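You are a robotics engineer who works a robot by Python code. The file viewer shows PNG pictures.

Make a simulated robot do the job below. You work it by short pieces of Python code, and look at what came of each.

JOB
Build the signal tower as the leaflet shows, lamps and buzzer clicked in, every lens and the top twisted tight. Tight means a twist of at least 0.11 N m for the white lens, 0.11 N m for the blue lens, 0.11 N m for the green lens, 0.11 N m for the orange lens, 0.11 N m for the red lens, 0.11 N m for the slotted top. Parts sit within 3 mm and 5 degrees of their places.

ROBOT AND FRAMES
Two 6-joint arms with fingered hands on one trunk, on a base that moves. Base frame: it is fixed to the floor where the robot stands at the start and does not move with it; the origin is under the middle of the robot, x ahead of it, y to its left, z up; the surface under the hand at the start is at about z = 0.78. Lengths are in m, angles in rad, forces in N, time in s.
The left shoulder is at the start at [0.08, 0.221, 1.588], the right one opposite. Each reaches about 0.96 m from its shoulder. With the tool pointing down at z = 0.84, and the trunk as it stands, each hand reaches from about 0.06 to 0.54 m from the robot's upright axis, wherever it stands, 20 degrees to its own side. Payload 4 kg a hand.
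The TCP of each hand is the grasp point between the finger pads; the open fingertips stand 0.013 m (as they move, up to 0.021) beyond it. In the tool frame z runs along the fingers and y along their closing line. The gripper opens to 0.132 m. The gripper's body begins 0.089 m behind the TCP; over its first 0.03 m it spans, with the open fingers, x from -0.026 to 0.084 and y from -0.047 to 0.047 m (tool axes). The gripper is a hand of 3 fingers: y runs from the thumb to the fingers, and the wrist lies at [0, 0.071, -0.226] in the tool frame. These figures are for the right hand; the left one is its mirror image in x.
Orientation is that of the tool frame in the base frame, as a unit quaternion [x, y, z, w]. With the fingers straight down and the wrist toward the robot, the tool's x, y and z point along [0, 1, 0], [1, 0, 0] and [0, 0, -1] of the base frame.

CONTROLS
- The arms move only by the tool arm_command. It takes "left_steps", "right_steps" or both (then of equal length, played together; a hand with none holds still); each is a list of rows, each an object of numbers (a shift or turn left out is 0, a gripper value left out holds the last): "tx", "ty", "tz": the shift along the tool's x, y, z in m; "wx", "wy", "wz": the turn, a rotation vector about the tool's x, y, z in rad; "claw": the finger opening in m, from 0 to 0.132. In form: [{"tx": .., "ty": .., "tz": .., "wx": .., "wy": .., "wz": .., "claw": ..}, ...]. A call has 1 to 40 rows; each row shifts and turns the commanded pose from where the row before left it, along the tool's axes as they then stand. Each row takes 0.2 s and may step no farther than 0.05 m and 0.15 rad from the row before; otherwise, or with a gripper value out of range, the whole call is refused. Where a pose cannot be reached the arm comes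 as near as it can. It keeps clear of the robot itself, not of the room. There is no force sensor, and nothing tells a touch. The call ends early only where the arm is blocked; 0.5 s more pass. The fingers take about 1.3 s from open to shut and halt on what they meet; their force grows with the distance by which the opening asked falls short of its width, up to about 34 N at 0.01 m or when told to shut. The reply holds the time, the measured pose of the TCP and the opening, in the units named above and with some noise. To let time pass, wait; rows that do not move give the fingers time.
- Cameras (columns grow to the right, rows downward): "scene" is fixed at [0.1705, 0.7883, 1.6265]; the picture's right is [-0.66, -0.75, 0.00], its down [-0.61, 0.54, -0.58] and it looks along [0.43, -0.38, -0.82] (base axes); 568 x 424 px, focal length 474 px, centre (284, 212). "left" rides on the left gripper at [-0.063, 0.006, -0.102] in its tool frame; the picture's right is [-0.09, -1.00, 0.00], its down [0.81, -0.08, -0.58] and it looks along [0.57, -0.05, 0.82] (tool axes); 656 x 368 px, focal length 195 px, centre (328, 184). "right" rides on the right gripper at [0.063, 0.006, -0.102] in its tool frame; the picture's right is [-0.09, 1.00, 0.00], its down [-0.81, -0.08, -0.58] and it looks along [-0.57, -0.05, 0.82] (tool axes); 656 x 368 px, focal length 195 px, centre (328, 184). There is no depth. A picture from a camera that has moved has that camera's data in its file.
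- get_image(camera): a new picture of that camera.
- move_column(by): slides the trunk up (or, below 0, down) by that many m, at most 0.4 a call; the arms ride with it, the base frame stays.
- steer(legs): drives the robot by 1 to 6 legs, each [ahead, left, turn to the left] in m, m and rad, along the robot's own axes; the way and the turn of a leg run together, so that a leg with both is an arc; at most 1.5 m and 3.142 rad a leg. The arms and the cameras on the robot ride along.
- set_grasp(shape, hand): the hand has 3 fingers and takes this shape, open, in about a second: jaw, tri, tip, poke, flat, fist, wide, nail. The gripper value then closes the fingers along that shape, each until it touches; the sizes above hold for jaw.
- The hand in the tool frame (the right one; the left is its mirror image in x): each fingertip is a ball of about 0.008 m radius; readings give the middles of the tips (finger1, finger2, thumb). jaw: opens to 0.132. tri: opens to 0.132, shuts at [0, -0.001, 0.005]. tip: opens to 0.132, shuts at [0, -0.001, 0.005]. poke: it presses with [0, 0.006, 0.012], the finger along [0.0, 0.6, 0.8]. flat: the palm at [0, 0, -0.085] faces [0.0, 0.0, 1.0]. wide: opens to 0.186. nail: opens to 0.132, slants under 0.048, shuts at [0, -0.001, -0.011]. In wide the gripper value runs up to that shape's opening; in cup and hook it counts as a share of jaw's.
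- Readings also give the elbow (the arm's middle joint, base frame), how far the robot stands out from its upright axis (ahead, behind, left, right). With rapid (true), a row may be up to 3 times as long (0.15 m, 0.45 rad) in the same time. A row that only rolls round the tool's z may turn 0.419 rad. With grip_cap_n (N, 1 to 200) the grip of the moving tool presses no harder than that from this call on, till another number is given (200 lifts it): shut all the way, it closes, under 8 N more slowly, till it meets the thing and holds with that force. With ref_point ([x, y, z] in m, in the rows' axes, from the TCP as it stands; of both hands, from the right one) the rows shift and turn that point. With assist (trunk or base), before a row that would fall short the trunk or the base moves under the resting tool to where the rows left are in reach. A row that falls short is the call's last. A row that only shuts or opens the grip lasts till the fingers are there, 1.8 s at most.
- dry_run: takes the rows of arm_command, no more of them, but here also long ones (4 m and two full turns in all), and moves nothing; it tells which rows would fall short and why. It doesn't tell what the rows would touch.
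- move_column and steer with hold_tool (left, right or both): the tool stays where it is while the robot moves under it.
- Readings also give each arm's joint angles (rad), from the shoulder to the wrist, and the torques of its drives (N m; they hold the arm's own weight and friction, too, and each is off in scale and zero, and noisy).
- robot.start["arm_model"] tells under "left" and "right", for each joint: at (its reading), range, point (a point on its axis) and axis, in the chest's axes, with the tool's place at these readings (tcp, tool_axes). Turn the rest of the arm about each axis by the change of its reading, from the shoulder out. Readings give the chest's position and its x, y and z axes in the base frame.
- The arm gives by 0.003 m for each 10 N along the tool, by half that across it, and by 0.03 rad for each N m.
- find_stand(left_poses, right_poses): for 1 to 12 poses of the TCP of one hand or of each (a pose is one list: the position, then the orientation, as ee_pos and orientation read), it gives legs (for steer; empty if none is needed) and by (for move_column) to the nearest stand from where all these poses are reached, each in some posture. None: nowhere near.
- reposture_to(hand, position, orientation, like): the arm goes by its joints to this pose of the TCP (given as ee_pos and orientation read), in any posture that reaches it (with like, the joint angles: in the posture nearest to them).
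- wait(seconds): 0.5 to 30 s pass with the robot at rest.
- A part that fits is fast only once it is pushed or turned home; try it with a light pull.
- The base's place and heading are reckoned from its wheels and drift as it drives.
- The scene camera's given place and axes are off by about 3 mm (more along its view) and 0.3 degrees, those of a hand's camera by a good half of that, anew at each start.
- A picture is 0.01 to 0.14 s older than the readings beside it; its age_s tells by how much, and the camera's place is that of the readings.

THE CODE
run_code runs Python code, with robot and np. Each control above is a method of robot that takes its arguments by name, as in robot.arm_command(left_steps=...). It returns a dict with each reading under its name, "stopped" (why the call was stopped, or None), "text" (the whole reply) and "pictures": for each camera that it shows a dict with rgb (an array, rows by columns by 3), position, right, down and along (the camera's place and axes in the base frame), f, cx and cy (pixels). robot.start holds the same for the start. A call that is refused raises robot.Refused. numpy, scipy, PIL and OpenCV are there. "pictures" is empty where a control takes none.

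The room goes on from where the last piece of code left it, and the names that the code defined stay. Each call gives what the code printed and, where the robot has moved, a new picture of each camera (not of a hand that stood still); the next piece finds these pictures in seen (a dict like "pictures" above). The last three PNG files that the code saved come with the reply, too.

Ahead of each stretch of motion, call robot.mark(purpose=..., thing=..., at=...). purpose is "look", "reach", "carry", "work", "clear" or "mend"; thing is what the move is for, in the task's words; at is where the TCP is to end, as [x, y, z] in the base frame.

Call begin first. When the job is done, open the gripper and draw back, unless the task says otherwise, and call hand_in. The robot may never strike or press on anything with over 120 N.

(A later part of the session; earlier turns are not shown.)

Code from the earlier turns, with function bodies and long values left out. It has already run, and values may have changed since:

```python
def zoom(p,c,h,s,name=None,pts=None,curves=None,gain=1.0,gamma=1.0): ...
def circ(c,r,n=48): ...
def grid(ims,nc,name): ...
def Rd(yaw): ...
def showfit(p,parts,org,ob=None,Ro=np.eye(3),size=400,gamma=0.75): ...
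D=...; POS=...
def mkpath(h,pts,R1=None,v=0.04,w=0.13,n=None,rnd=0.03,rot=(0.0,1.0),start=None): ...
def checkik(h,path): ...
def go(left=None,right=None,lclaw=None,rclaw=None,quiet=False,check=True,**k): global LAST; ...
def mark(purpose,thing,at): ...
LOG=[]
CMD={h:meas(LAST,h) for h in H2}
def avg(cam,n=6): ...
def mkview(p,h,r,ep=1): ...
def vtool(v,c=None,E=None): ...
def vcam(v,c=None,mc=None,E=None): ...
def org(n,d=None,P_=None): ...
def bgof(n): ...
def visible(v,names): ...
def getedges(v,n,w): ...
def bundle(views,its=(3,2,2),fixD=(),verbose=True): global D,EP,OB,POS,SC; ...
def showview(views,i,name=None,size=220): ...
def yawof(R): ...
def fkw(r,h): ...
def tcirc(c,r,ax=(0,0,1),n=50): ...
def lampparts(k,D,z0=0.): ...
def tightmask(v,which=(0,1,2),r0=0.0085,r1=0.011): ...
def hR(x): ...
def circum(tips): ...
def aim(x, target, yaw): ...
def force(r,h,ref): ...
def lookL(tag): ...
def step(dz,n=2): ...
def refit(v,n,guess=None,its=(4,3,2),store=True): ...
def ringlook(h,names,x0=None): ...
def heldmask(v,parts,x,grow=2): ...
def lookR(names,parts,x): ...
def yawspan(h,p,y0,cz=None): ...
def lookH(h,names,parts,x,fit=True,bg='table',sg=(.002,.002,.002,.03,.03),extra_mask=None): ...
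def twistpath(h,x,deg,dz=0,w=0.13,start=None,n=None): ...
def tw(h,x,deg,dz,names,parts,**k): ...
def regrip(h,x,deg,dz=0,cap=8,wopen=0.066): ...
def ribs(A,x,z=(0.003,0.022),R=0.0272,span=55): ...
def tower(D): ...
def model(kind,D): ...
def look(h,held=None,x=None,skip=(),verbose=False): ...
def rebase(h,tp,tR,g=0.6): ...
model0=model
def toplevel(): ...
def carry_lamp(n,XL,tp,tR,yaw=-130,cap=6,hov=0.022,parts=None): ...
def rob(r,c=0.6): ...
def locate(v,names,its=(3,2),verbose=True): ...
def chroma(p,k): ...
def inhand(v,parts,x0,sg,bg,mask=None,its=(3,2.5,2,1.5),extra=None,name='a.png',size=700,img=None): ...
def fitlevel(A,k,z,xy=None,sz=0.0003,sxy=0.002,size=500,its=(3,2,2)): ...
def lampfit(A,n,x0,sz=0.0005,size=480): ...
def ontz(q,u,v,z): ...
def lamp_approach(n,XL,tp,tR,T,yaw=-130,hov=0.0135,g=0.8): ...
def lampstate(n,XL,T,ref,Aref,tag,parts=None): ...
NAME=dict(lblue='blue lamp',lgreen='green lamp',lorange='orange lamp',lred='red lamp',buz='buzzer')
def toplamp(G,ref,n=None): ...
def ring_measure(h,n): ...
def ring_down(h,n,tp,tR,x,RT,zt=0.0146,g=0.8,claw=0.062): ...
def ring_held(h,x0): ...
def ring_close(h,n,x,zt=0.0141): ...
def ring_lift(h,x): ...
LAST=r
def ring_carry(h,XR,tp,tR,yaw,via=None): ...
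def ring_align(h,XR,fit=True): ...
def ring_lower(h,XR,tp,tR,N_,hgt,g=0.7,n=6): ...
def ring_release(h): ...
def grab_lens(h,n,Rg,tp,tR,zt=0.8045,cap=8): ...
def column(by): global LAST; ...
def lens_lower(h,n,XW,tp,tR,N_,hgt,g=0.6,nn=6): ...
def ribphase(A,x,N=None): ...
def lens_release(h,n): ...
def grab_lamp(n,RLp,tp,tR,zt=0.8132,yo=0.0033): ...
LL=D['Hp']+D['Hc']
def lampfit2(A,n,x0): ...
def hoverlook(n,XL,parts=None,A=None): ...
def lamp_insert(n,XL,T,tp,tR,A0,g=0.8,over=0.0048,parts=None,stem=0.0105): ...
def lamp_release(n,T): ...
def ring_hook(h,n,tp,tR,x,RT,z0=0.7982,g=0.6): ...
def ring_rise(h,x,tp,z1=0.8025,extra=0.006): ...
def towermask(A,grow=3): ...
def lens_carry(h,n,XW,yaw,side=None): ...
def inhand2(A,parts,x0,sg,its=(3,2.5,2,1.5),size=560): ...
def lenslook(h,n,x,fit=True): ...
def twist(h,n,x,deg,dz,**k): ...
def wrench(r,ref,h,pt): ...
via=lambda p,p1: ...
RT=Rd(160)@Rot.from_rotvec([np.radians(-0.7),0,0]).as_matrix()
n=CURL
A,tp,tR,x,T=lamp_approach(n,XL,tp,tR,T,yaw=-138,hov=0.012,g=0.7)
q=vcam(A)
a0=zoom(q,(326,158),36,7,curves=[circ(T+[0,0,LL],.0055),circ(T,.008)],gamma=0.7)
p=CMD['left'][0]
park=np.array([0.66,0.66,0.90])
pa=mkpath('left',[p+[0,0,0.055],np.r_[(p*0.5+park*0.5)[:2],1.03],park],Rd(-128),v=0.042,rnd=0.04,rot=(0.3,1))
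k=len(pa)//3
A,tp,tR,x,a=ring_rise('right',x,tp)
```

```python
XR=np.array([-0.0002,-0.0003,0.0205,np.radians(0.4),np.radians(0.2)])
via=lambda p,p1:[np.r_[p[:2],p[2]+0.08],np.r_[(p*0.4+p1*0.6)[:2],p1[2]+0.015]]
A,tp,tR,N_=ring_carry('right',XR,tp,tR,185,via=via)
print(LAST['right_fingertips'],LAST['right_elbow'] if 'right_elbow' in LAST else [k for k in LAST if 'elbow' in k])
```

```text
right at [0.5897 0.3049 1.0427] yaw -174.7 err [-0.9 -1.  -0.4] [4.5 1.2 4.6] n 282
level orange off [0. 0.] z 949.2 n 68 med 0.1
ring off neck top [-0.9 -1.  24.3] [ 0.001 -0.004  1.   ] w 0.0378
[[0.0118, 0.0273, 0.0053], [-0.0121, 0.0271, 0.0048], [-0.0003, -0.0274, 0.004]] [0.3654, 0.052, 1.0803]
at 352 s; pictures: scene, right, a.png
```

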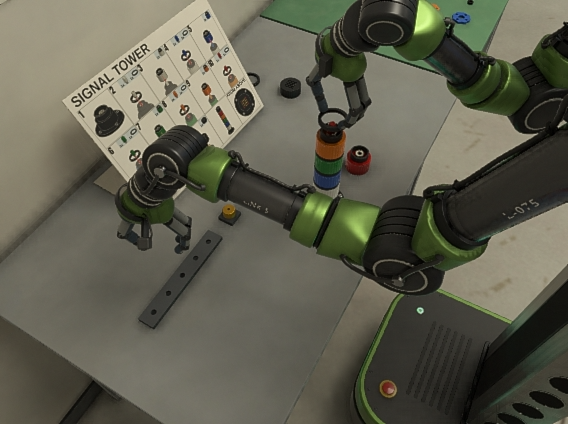

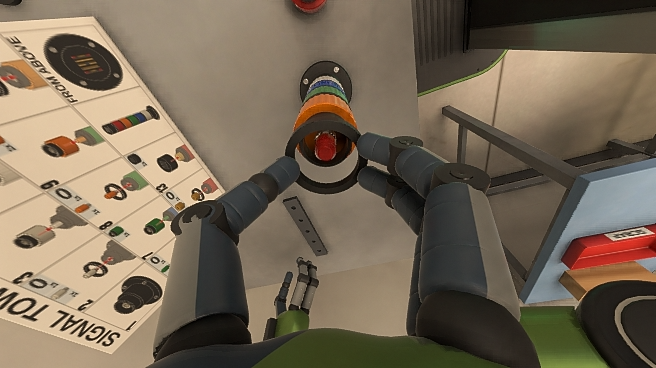

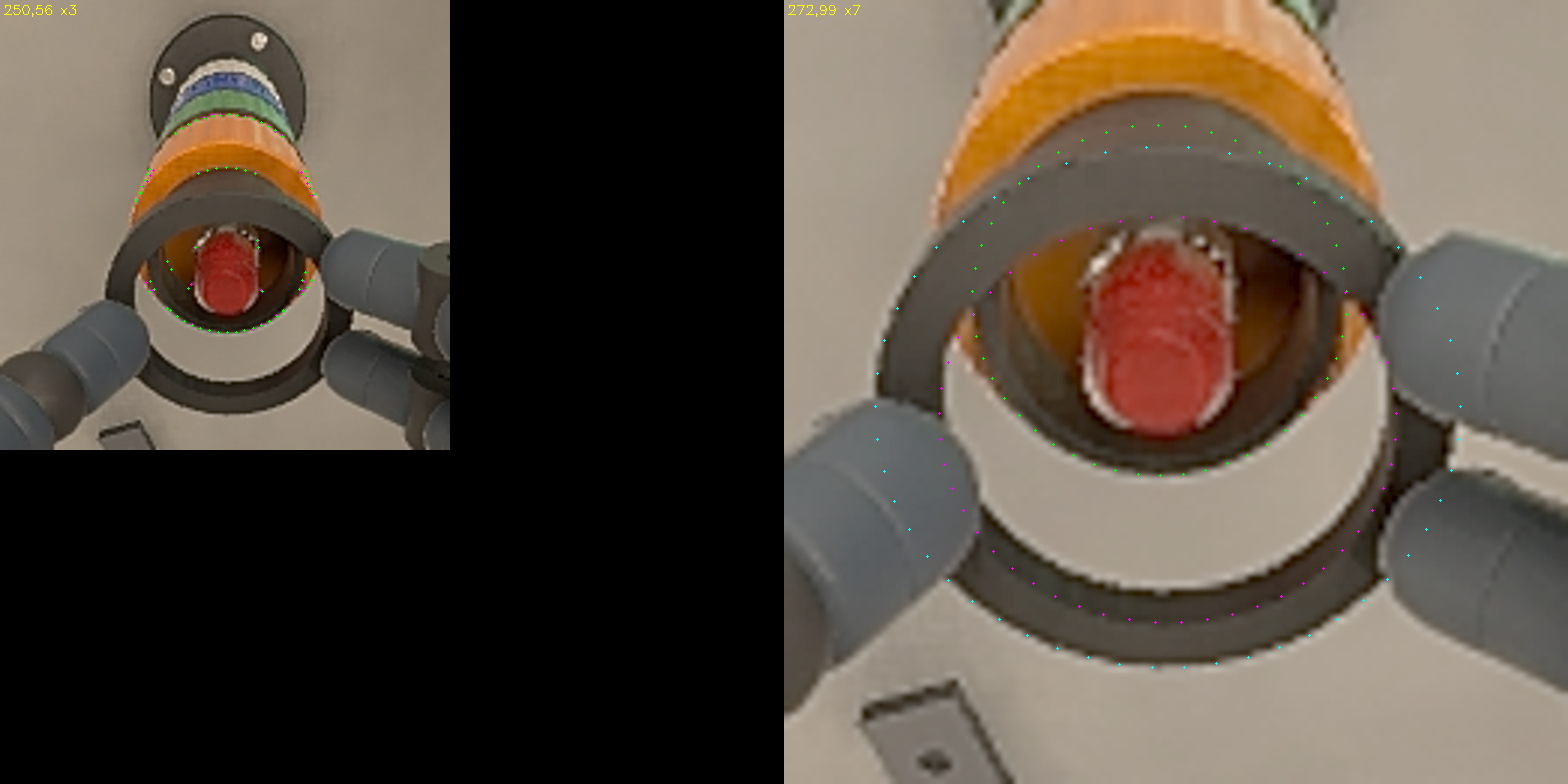

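```python
A,tp,tR,N_=ring_lower('right',XR,tp,tR,N_,0.003,g=0.5)
```

```text
right at [0.5902 0.3047 1.0216] yaw -174.7 err [-0.8 -1.7 -0.2] [3.2 2.9 4.8] n 283
level orange off [ 0. -0.] z 949.2 n 37 med 0.14
ring off neck top [-0.5 -1.2  3.2] [ 0.003 -0.003  1.   ] w 0.0378
at 353 s; pictures: scene, right, a.png
```

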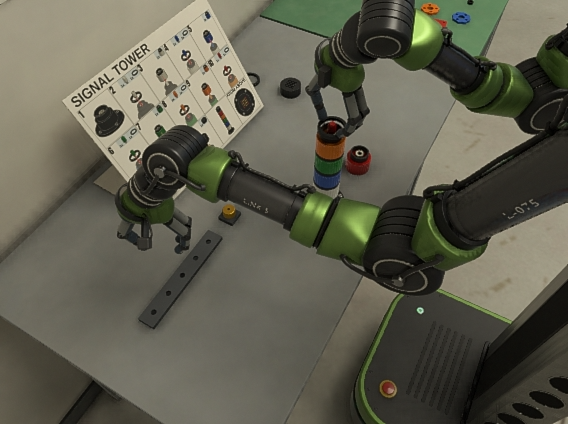

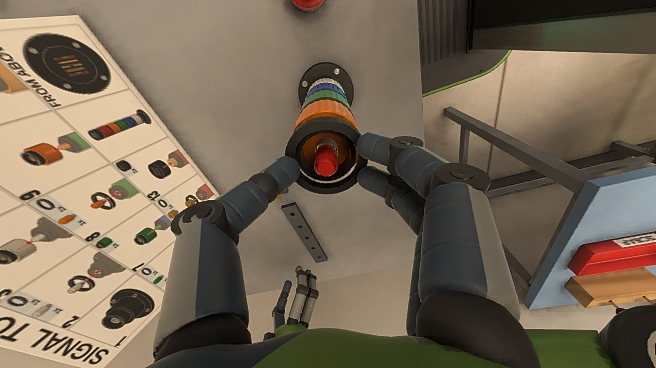

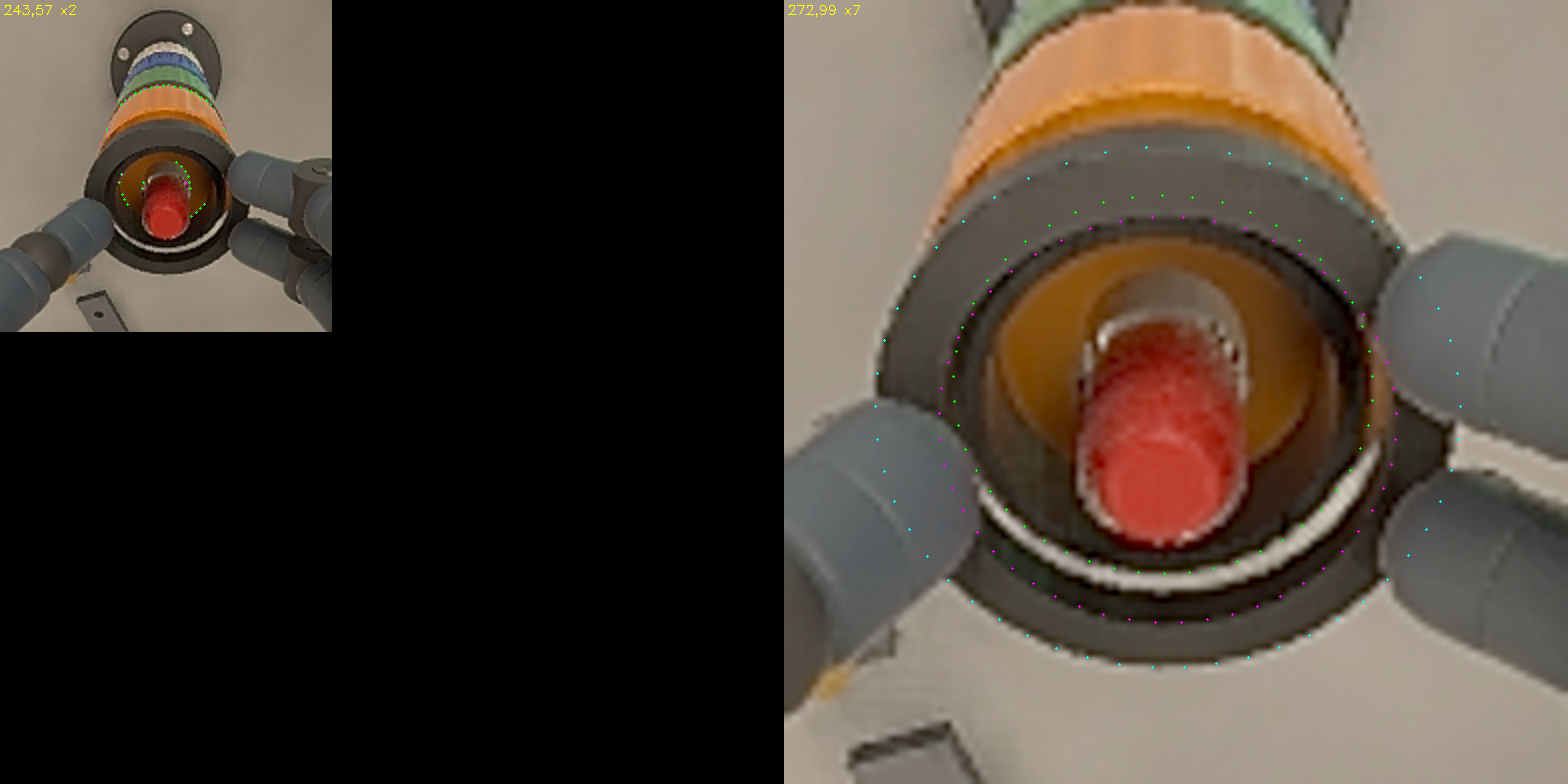

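```python
off=tp+tR@XR[:3]-N_;p,R=CMD['right'];d=np.r_[-off[:2]*0.95,0]
pa=[(p+d*0.7,R),(p+d-[0,0,0.0005],R)]
pa+=mkpath('right',[p+d-[0,0,off[2]+0.0095]],n=6,start=pa[-1])
go(right=pa,quiet=True)
A,tp,tR,N_=ring_align('right',XR);print(LAST['right_fingertips'])
```

```text
right at [0.5908 0.3062 1.0103] yaw -174.8 err [-0.7 -1.3  1.2] [4.4 2.7 3.7] n 274
level orange off [-0.  0.] z 949.2 n 46 med 0.16
ring off neck top [ 0.2  0.4 -8.1] [ 0.003 -0.004  1.   ] w 0.0378
[[0.0118, 0.0273, 0.0053], [-0.0121, 0.0271, 0.0048], [-0.0003, -0.0274, 0.004]]
at 355 s; pictures: scene, right, a.png
```

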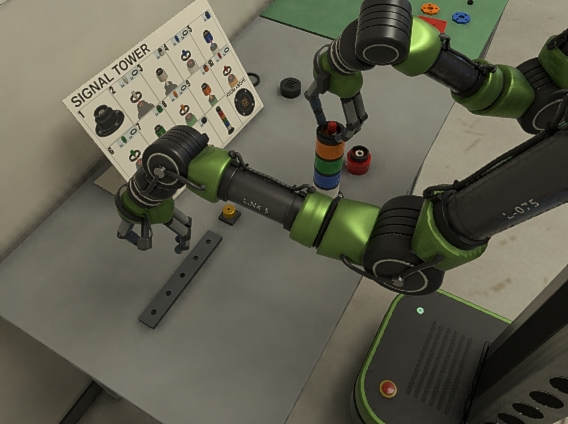

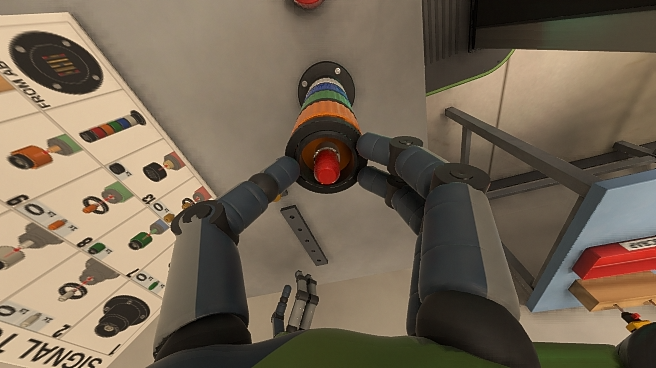

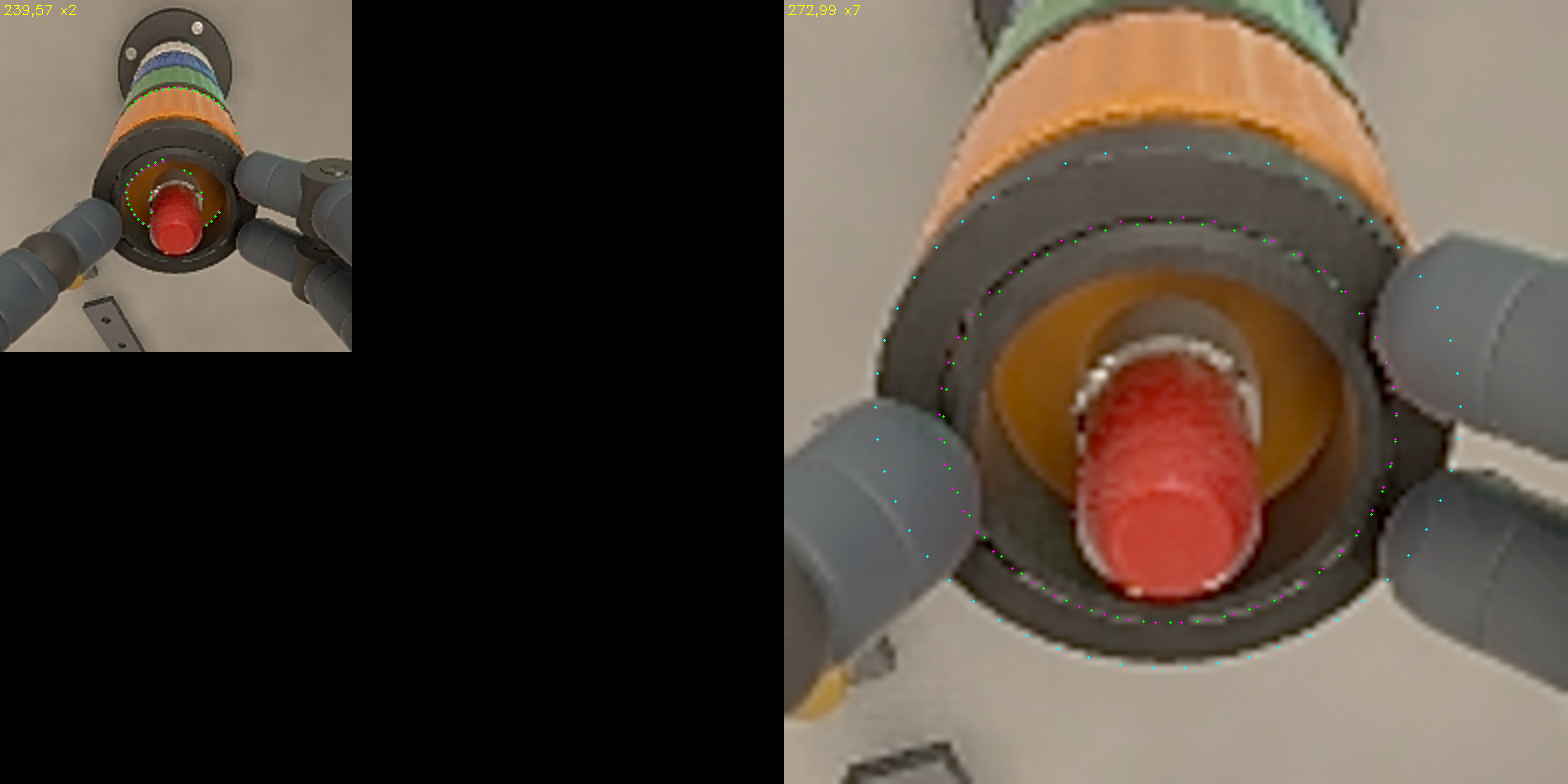

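```python
mark('clear','ring',CMD['right'][0]+[0,0,0.04])
A,tp,tR,a=ring_release('right');grid([a],1,'b.png')
n='red';Rg=Rd(192);hov=np.r_[POS[n],0.858];p=CMD['right'][0]
mark('reach','red lens',hov)
pa=mkpath('right',[p+[0,0,0.04],np.r_[POS[n],1.04],hov],Rg,v=0.034,rnd=0.04,rot=(0,0.4))
print([np.round(q_[0],3).tolist() for q_ in pa])
go(right=pa,rclaw=[0.08]*len(pa),quiet=True)
A,tp,tR=look('right')
x=refit(A,n,store=True)
grid([showfit(vcam(A),model(n,D),org(n),None,size=480)],1,'a.png')
```

```text
right at [0.5906 0.3059 1.0099] yaw -174.8 err [-0.9 -1.6  0.7] [5.3 2.3 4.2] n 402
[[0.591, 0.307, 1.015], [0.591, 0.307, 1.028], [0.593, 0.296, 1.044], [0.598, 0.267, 1.046], [0.603, 0.236, 1.044], [0.608, 0.205, 1.041], [0.612, 0.181, 1.022], [0.613, 0.177, 0.991], [0.613, 0.177, 0.96], [0.613, 0.177, 0.928], [0.613, 0.177, 0.899], [0.613, 0.177, 0.877], [0.613, 0.177, 0.864], [0.613, 0.177, 0.858]]
right at [0.6125 0.1746 0.8579] yaw -167.8 err [-0.2 -2.4 -0.1] [0.8 4.6 3.4] n 544
red [0.6126 0.177 ] moved mm [-0.  0.] 256 0.16
at 359 s; pictures: scene, right, b.png, a.png
```

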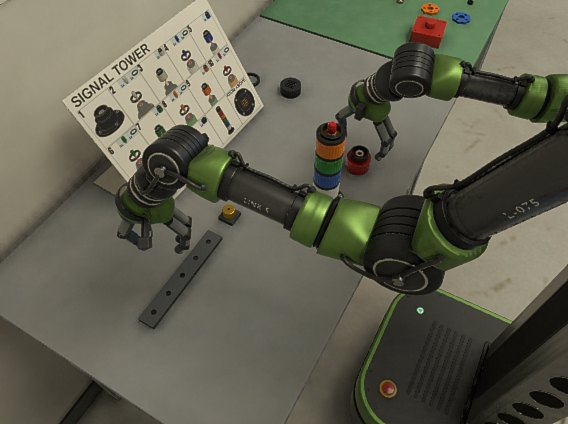

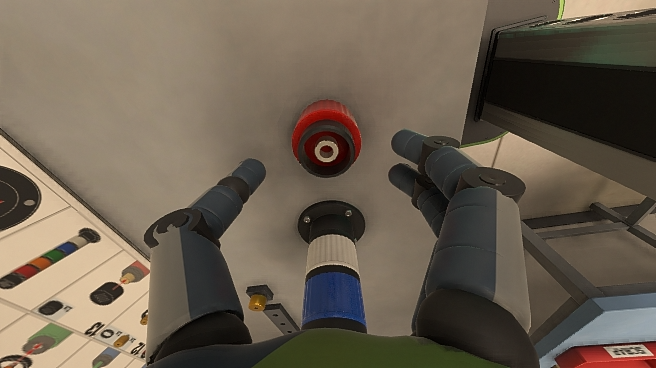

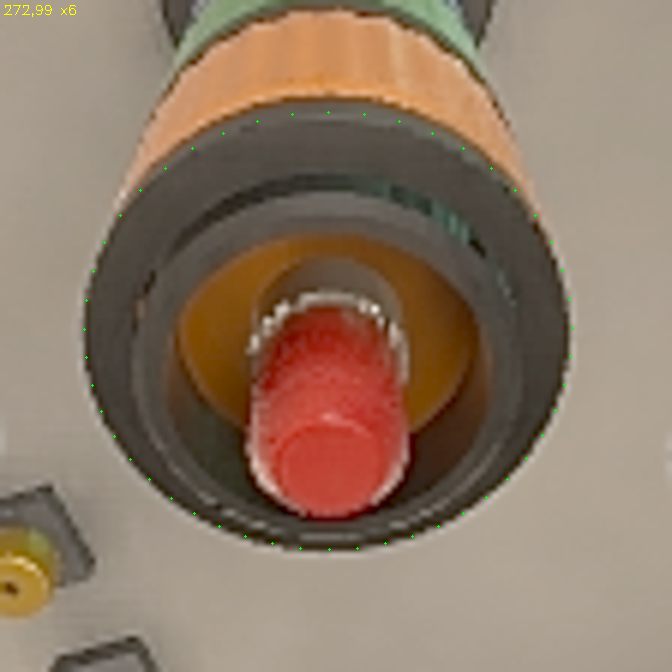

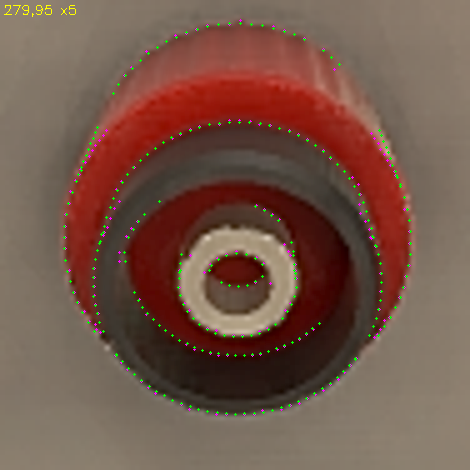

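```python
mark('reach','red lens',np.r_[POS[n],0.806])
A,tp,tR,XW=grab_lens('right',n,Rg,tp,tR,zt=0.806)
```

```text
right at [0.6134 0.1761 0.8065] yaw -167.9 err [ 0.5 -1.   0.5] [0.5 4.3 1.9] n 132
[[0.0114, 0.032, 0.0053], [-0.0125, 0.033, 0.0047], [-0.0001, -0.0329, 0.0041]] 0.0489
inhand mm [-1.5  0.8 26. ] tilt deg [0.6 0.1] sd [0.2 0.2 0.2] [0.4 0.3] n 200 med 0.23
at 362 s; pictures: scene, right, a.png
```

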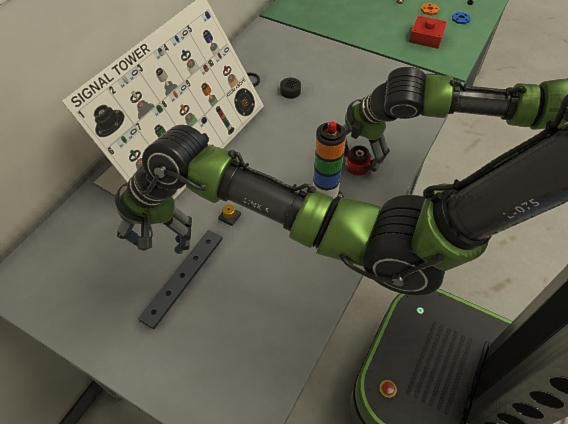

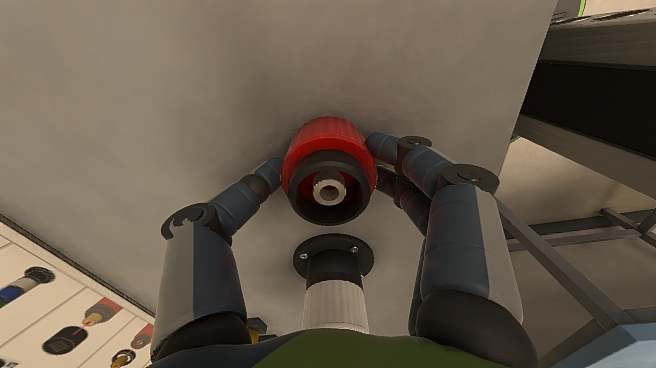

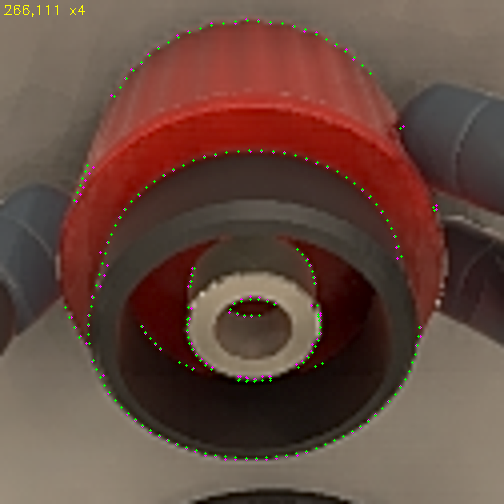

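```python
mark('carry','red lens',np.r_[POS['base'],1.019])
rebase('right',tp,tR,0.5)
column(0.14)
k,z=toplevel();zl=D['zt']+z+D['Hl']+D['Hs']+LL
p=CMD['right'][0];p1,R1=aim(XW,np.r_[POS['base'],zl+0.007],218)
pa=mkpath('right',[np.r_[p[:2],p1[2]+0.022],p1+[0,0,0.016],p1],R1,v=0.03,rnd=0.035,rot=(0.25,0.92))
print(zl,[(np.round(q_[0],3).tolist(),round(yawof(q_[1]))) for q_ in pa])
go(right=pa,quiet=True)
A,tp,tR,x2,N_=lenslook('right',n,XW)
```

```text
column [0.1664, 0.1596, 1.5856] [-0.839, 0.001] None
left pos [0.661  0.6605 1.0382] err mm [ 1.   0.5 -1.8] rot mrad [-0.  0. -3.] w 0.0469 tq [-0.74, 15.46, 0.66, 7.58, -0.15, 0.43, -0.05]
right pos [0.6134 0.1759 0.945 ] err mm [ 0.2 -0.7 -1.2] rot mrad [2.3 0.9 2.2] w 0.0484 tq [0.82, 6.34, -0.21, 9.6, -0.24, 0.64, 0.11]
1.0161130359818713 [([0.613, 0.177, 0.952], -168), ([0.613, 0.177, 0.965], -168), ([0.613, 0.177, 0.988], -168), ([0.613, 0.177, 1.016], -167), ([0.613, 0.177, 1.044], -163), ([0.611, 0.192, 1.067], -158), ([0.606, 0.22, 1.069], -154), ([0.602, 0.248, 1.068], -150), ([0.597, 0.275, 1.067], -145), ([0.594, 0.297, 1.063], -142), ([0.592, 0.306, 1.055], -142), ([0.592, 0.306, 1.049], -142)]
right at [0.5927 0.3041 1.049 ] yaw -142.0 err [ 0.2 -1.6 -0.1] [-0.6 -0.7  0.7] n 241
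inhand mm [-1.3  0.5 26.2] tilt deg [0.9 0.4] n 188 med 0.22
lens off neck top [ 0.5 -1.5 24.9] [-0.008  0.001  1.   ] z 1022.9 tq [1.49, 11.54, -0.39, 9.7, -0.11, 0.86, 0.18]
at 367 s; pictures: scene, right, left, a.png
```

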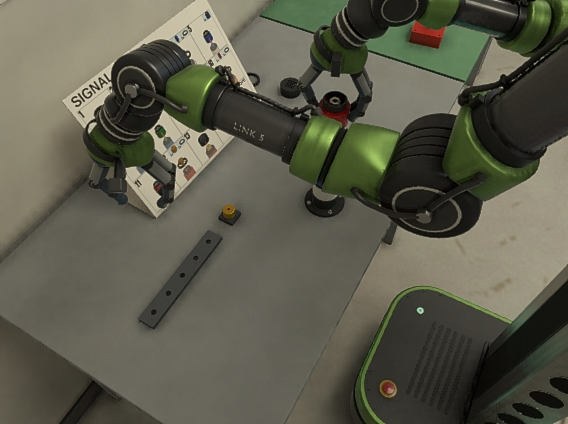

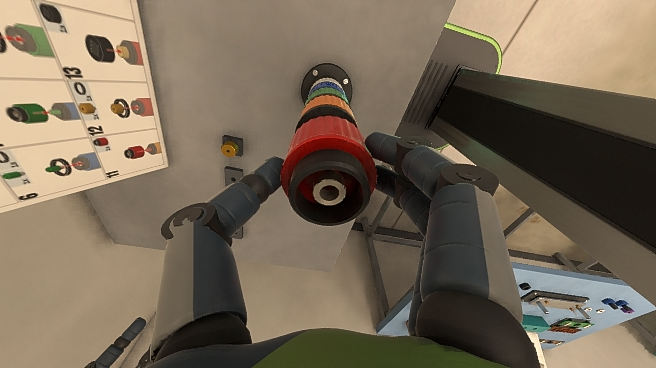

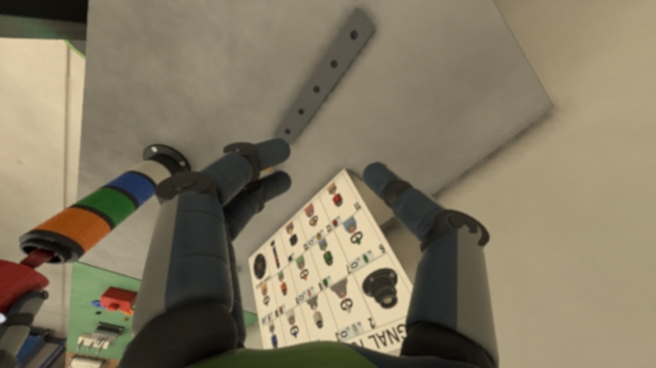

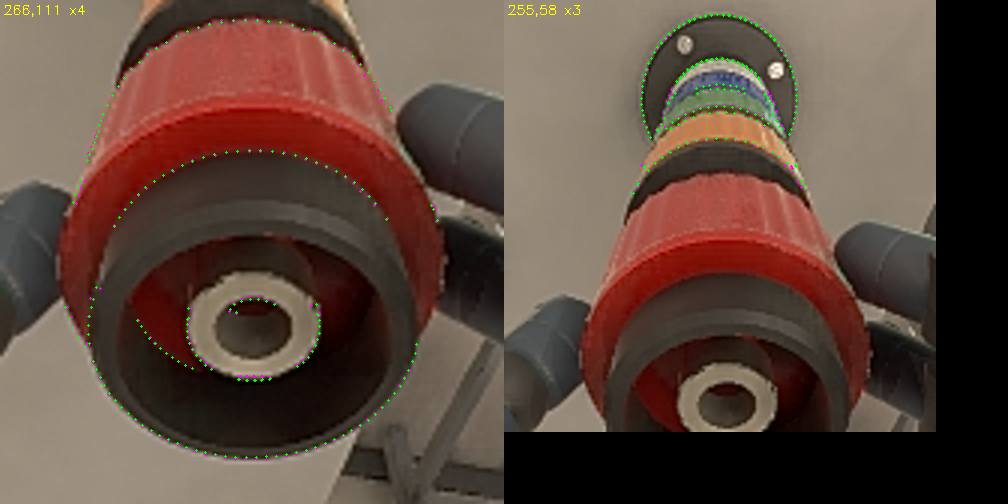

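```python
XW=x2.copy()
rebase('right',tp,tR,0.5)
p1,R1=aim(XW,N_+[0,0,0.003],218)
go(right=mkpath('right',[p1+[0,0,0.012],p1],R1,n=6,rnd=0.003,rot=(0,0.6)),quiet=True)
A,tp,tR,x2,N_=lenslook('right',n,XW);ref0=LAST
```

```text
right at [0.5928 0.3055 1.0268] yaw -142.0 err [ 0.4 -0.1 -0.3] [-0.6 -7.9 -0.1] n 252
inhand mm [-1.   0.1 26.2] tilt deg [0.4 1.4] n 186 med 0.23
lens off neck top [ 1.2 -0.1  2.6] [-0.012  0.02   1.   ] z 1000.5 tq [0.82, 11.46, -0.41, 9.33, -0.21, 0.83, 0.18]
at 369 s; pictures: scene, right, a.png
```

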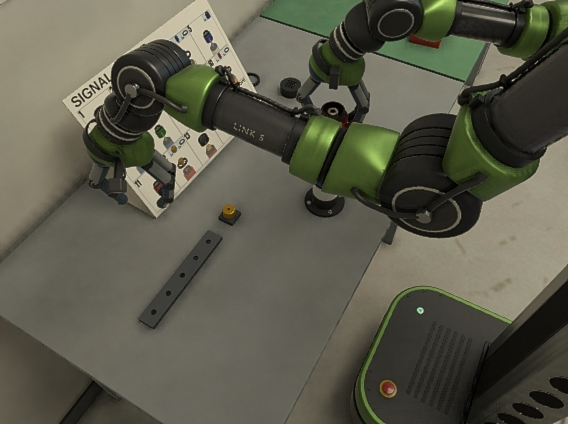

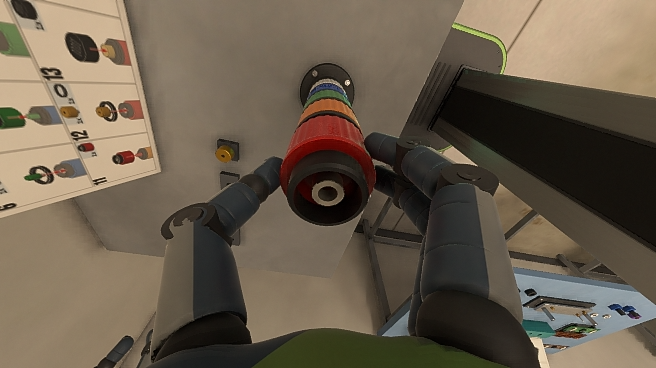

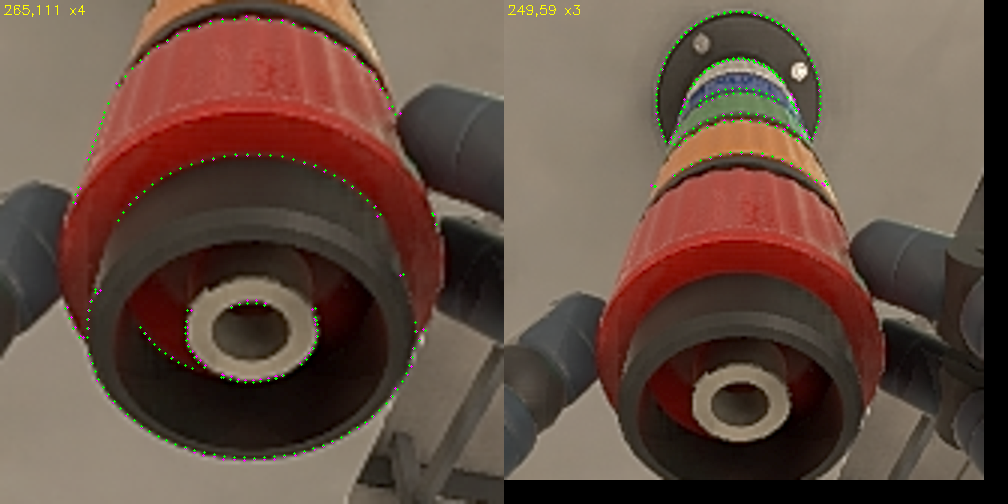

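```python
A,tp,tR,x2,N_=lenslook('right',n,x2);print(LAST['right_fingertips'],LAST['right_width'])
print(wrench(LAST,LOG[-2] if isinstance(LOG[-2],dict) and 'right_joint torques' in LOG[-2] else ref0,'right',np.array([0,0,.005])))
```

```text
right at [0.5928 0.3055 1.0268] yaw -142.0 err [ 0.4 -0.1 -0.3] [-0.7 -7.8 -0.1] n 248
inhand mm [-1.   0.1 26.2] tilt deg [0.4 1.5] n 187 med 0.23
lens off neck top [ 1.2 -0.1  2.6] [-0.012  0.022  1.   ] z 1000.5 tq [0.82, 11.46, -0.41, 9.33, -0.21, 0.83, 0.18]
[[0.0119, 0.0301, 0.0049], [-0.0125, 0.033, 0.0047], [0.0004, -0.0341, 0.0047]] 0.0483
(array([ 0.07,  0.11, -0.7 , -0.03, -0.01, -0.01]), array([0.68, 0.52, 1.17, 0.08, 0.08, 0.09]))
at 369 s; pictures: a.png
```

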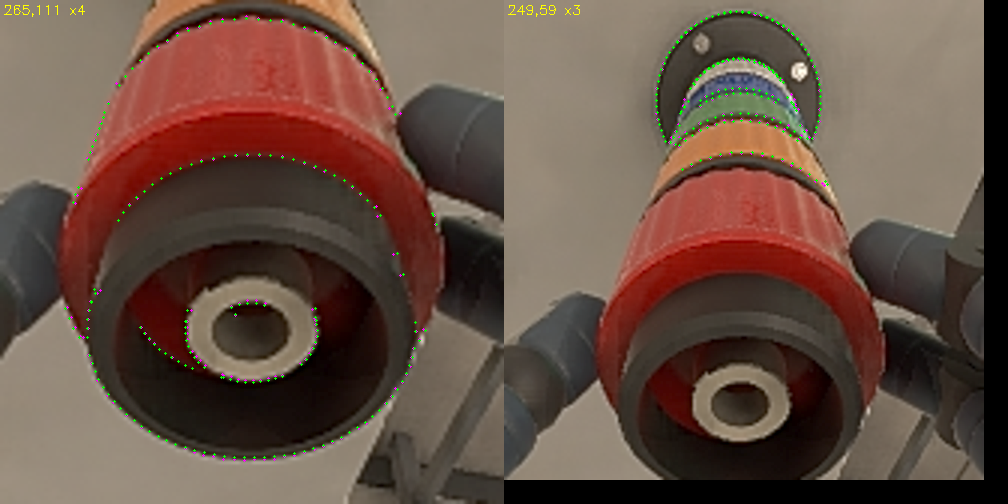

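```python
XW=x2.copy()
rebase('right',tp,tR,0.6)
p1,R1=aim(XW,N_+[0,0,0.002],218)
pa=mkpath('right',[p1],R1,n=2)
pa+=mkpath('right',[p1-[0,0,0.0072]],n=5,start=pa[-1])
go(right=pa,quiet=True)
A,tp,tR,x2,N_=lenslook('right',n,XW);print(LAST['right_fingertips'],LAST['right_width'])
print(force(LAST,'right',ref0),wrench(LAST,ref0,'right',np.array([0,0,.005])))
```

```text
right at [0.5921 0.3052 1.0214] yaw -142.0 err [0.2 0.1 2.5] [-0.2 -1.3  0.2] n 267
inhand mm [-0.9  0.3 25.8] tilt deg [0.2 1.3] n 186 med 0.25
lens off neck top [ 0.1 -0.1 -2.3] [ 0.003 -0.001  1.   ] z 995.7 tq [0.45, 9.56, -0.34, 7.41, 0.31, 0.9, 0.23]
[[0.012, 0.0301, 0.0047], [-0.0125, 0.033, 0.0047], [0.0004, -0.0341, 0.0047]] 0.0483
(array([-0.37, -1.9 , -1.92,  0.52,  0.07,  0.05]), np.float64(-4.0)) (array([ 0.79,  2.15, -5.74,  0.02,  0.  ,  0.15]), array([0.68, 0.53, 1.18, 0.08, 0.08, 0.09]))
at 371 s; pictures: scene, right, a.png
```

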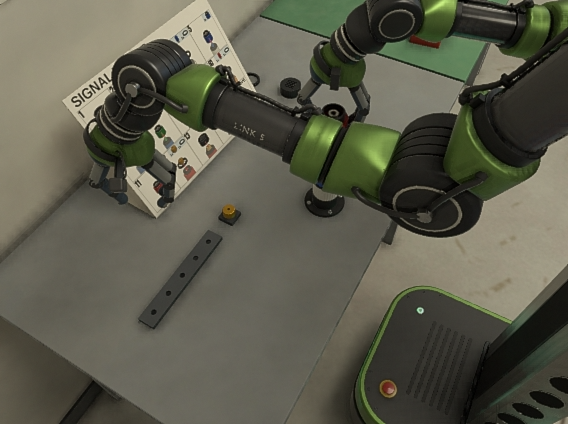

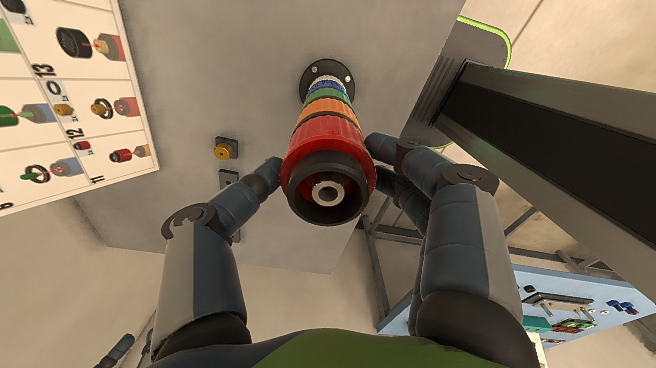

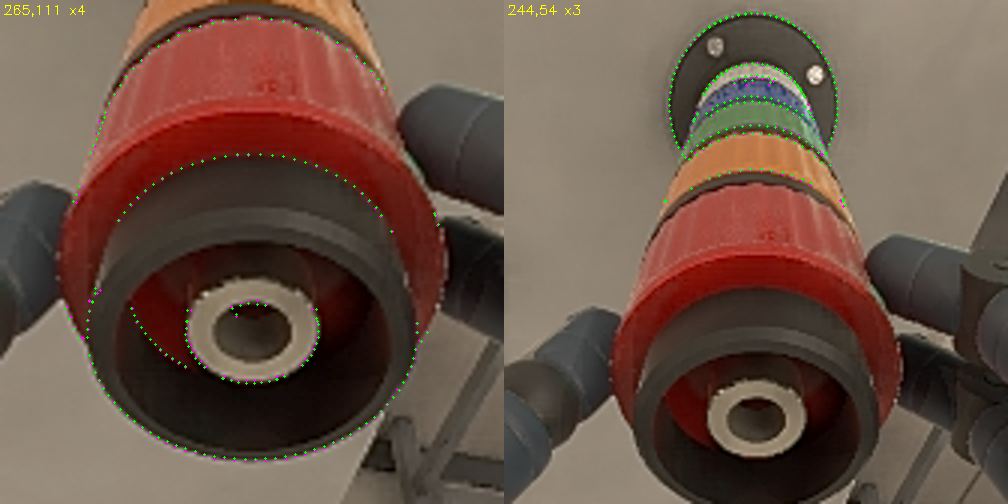

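```python
XT=np.r_[x2[:3],0,0]
p,R=CMD['right'];print('cmd centre off axis',((p+R@XT[:3])[:2]-POS['base'])*1e3,R[:,2])
for dg in (-92,-90,-88,-86):
    try: print(dg,checkik('right',twistpath('right',XT,dg,-0.0012)))
    except Exception as e: print(dg,e)
mark('work','red lens',np.r_[POS['base'],1.018])
A,tp,tR,x2=twist('right',n,x2,-88,-0.0014);ref1=LAST;print(LAST['right_fingertips'])
```

```text
cmd centre off axis [-0.13903157 -0.23562927] [-0.02125814  0.01659177 -0.99963634]
-92 right ok margin 0.08 j5 end [-0.68  0.18  1.56 -0.69 -1.93 -1.35]
-90 right ok margin 0.10 j5 end [-0.68  0.17  1.57 -0.69 -1.91 -1.38]
-88 right ok margin 0.12 j5 end [-0.68  0.17  1.58 -0.7  -1.89 -1.41]
-86 right ok margin 0.14 j5 end [-0.68  0.16  1.58 -0.7  -1.87 -1.44]
right at [0.5898 0.3046 1.0199] yaw 130.1 err [ 0.1 -0.   2.4] [ 1.  -1.1  2.1] n 305
inhand mm [-0.9  0.7 25.5] tilt deg [0.2 1.4] n 210 med 0.21
lens off neck top [-0.2  0.  -3.4] [-0.    -0.003  1.   ] z 994.5 tq [2.0, 13.52, -0.31, 7.56, -0.72, 0.5, 0.41]
[[0.012, 0.0301, 0.0047], [-0.0125, 0.033, 0.0047], [-0.0005, -0.0336, 0.0047]]
at 374 s; pictures: scene, right, a.png
```

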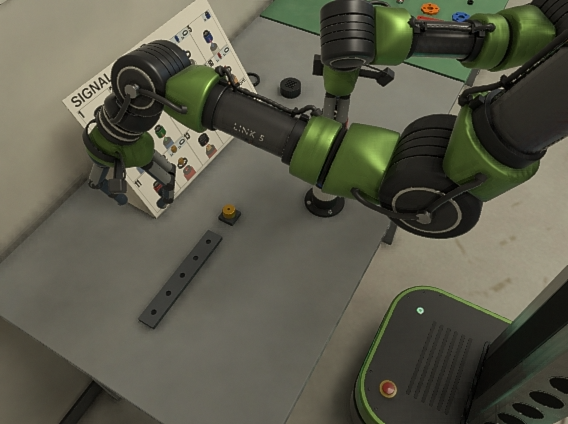

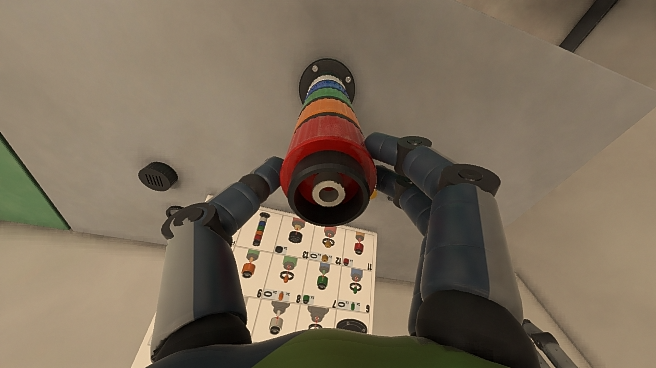

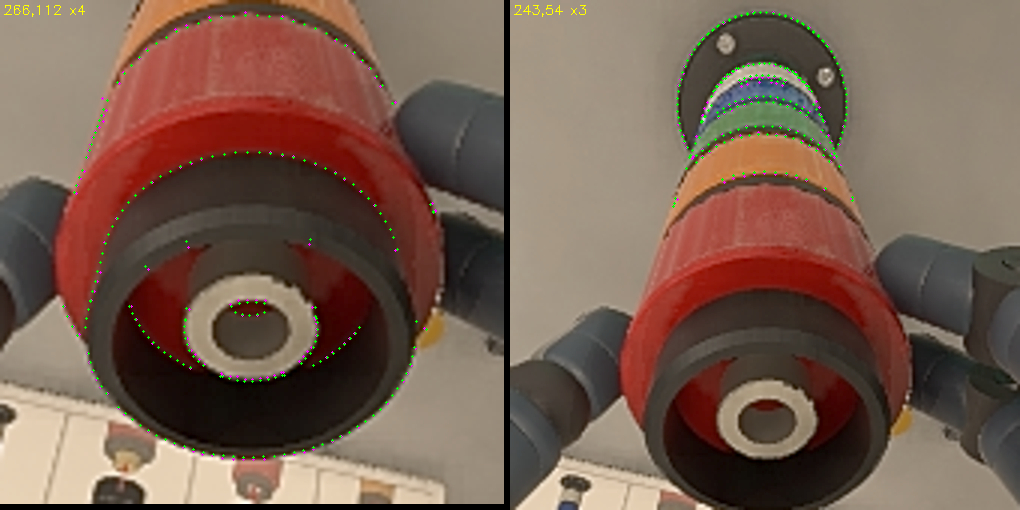

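```python
XT=np.r_[0.0003,0.0008,0.0240,0,0]
st=CMD['right'];p1,R1=aim(XT,np.r_[POS['base'],0.9945],220)
pa=mkpath('right',[p1],R1,w=0.145);print(len(pa))
go(right=[st]+pa+[pa[-1]],rclaw=[0.066]+[None]*len(pa)+[0.0],grip_cap_n=12,quiet=True)
A,tp,tR,x2,_=lenslook('right',n,XT);A1=A;print(LAST['right_fingertips'])
```

```text
15
right at [0.5911 0.3071 1.0177] yaw -140.1 err [ 0.   0.2 -0.8] [-4.4 -0.9 -2.3] n 247
inhand mm [ 0.3  0.9 24. ] tilt deg [ 0.  -0.3] n 174 med 0.23
lens off neck top [-0.1  0.  -4.2] [ 0.002 -0.     1.   ] z 993.7 tq [0.52, 9.71, -0.38, 9.86, -0.26, 0.58, 0.13]
[[0.0127, 0.0316, 0.0054], [-0.0123, 0.0315, 0.0048], [-0.0005, -0.0336, 0.0047]]
at 380 s; pictures: scene, right, a.png
```

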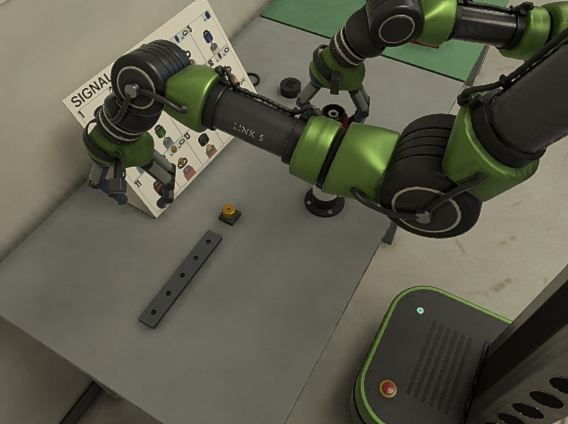

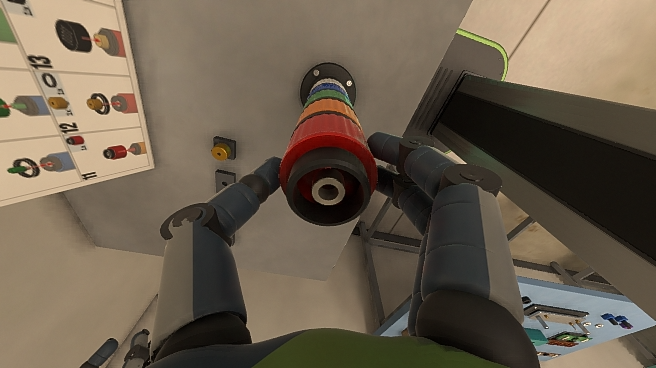

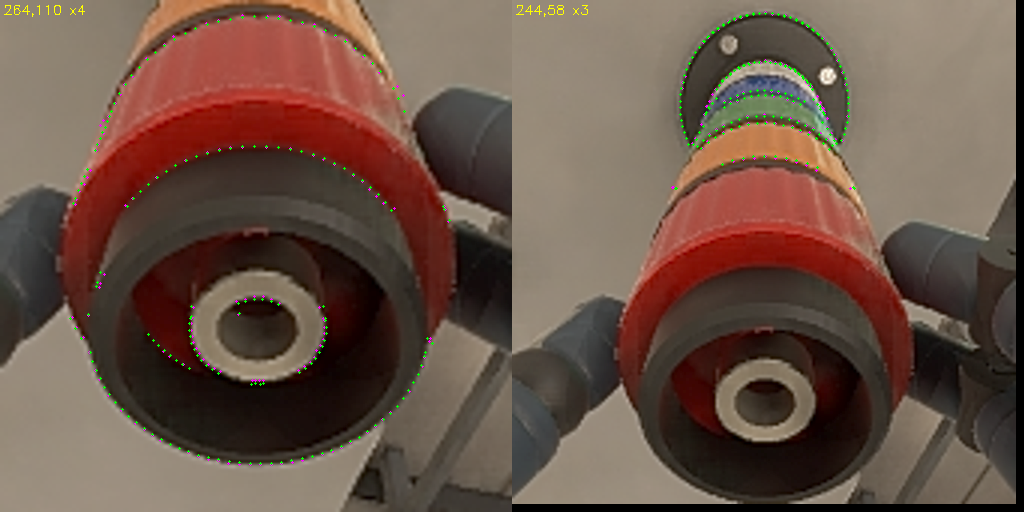

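```python
pa=twistpath('right',XT,-92,-0.002);print(checkik('right',pa))
go(right=pa,quiet=True)
A,tp,tR=look('right',model0(n,D),XT)
x0=np.r_[tR.T@(np.r_[POS['base'],0.9932]-tp),0,0]
A,tp,tR,x2,_=lenslook('right',n,x0)
print(wrench(LAST,ref1,'right',np.array([0,0,.005])),LAST['right_fingertips'])
```

```text
right ok margin 0.08 j5 end [-0.68  0.19  1.55 -0.7  -1.93 -1.4 ]
right at [0.5905 0.3045 1.0163] yaw 128.7 err [-1.  -1.2 -0.2] [-3.9  0.7 12.5] n 270
right at [0.5904 0.3045 1.0162] yaw 128.7 err [-1.  -1.2 -0.3] [-3.8  0.5 12.5] n 281
inhand mm [-1.2  1.2 22.8] tilt deg [-0.  -0.4] n 215 med 0.19
lens off neck top [-0.1 -0.1 -4.5] [-0.005 -0.001  1.   ] z 993.4 tq [1.25, 15.29, -0.4, 8.65, -0.47, 0.3, 0.76]
(array([-0.74,  2.41,  2.84, -0.  , -0.01, -0.44]), array([0.51, 0.56, 1.01, 0.08, 0.08, 0.08])) [[0.0121, 0.0312, 0.005], [-0.0121, 0.0331, 0.0052], [0.0, -0.0324, 0.0026]]
at 383 s; pictures: scene, right, a.png
```

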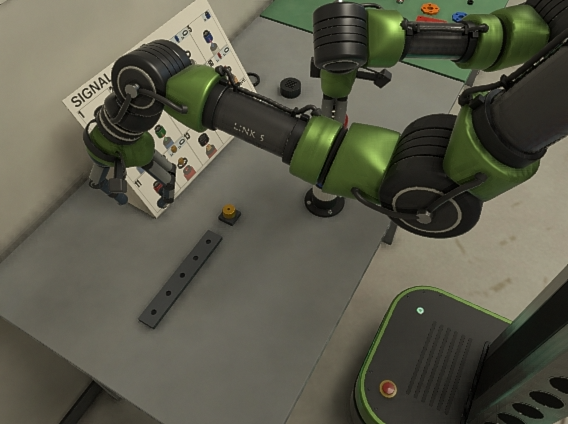

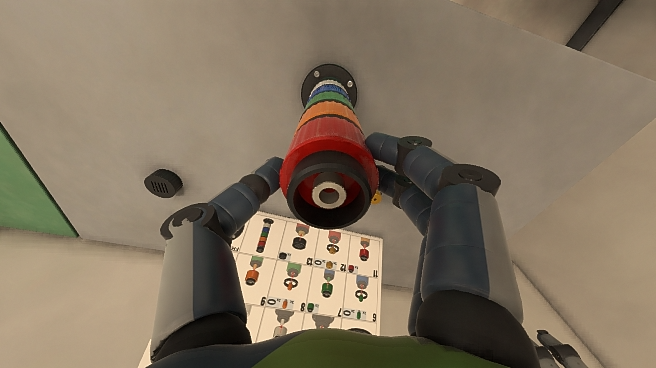

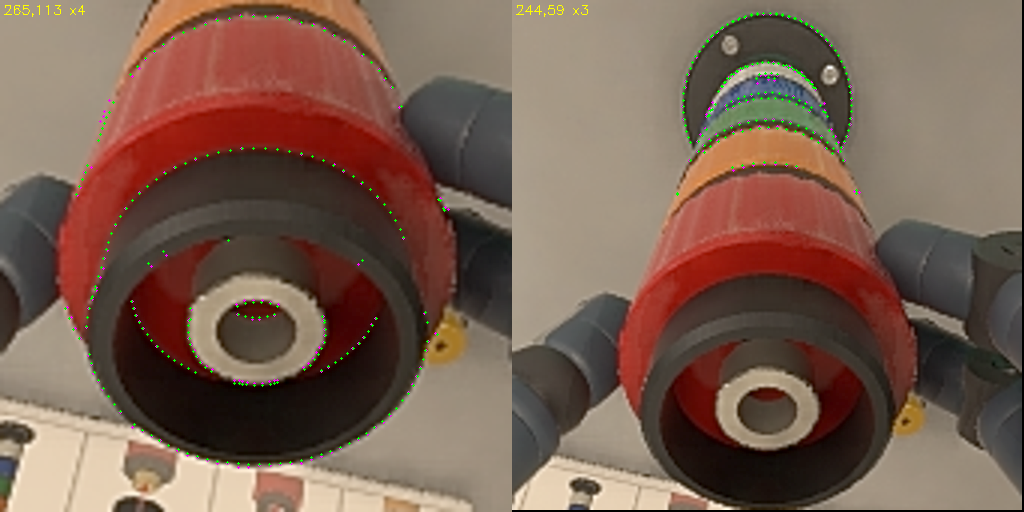

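```python
S=avg('scene');Lc=look('left')[0];Rc=A
qS=S;qL=vcam(Lc);qR=vcam(Rc)
grid([zoom(S,(235,70),75,5,gamma=0.8),zoom(qR,(270,275),75,5,gamma=0.8)],2,'a.png')
grid([zoom(qL,(320,260),110,4,gamma=0.8),zoom(S,(130,130),100,4,gamma=0.8)],2,'b.png')
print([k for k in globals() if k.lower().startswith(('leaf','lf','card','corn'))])
```

```text
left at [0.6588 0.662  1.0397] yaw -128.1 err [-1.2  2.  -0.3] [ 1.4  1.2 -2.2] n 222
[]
at 383 s; pictures: a.png, b.png
```

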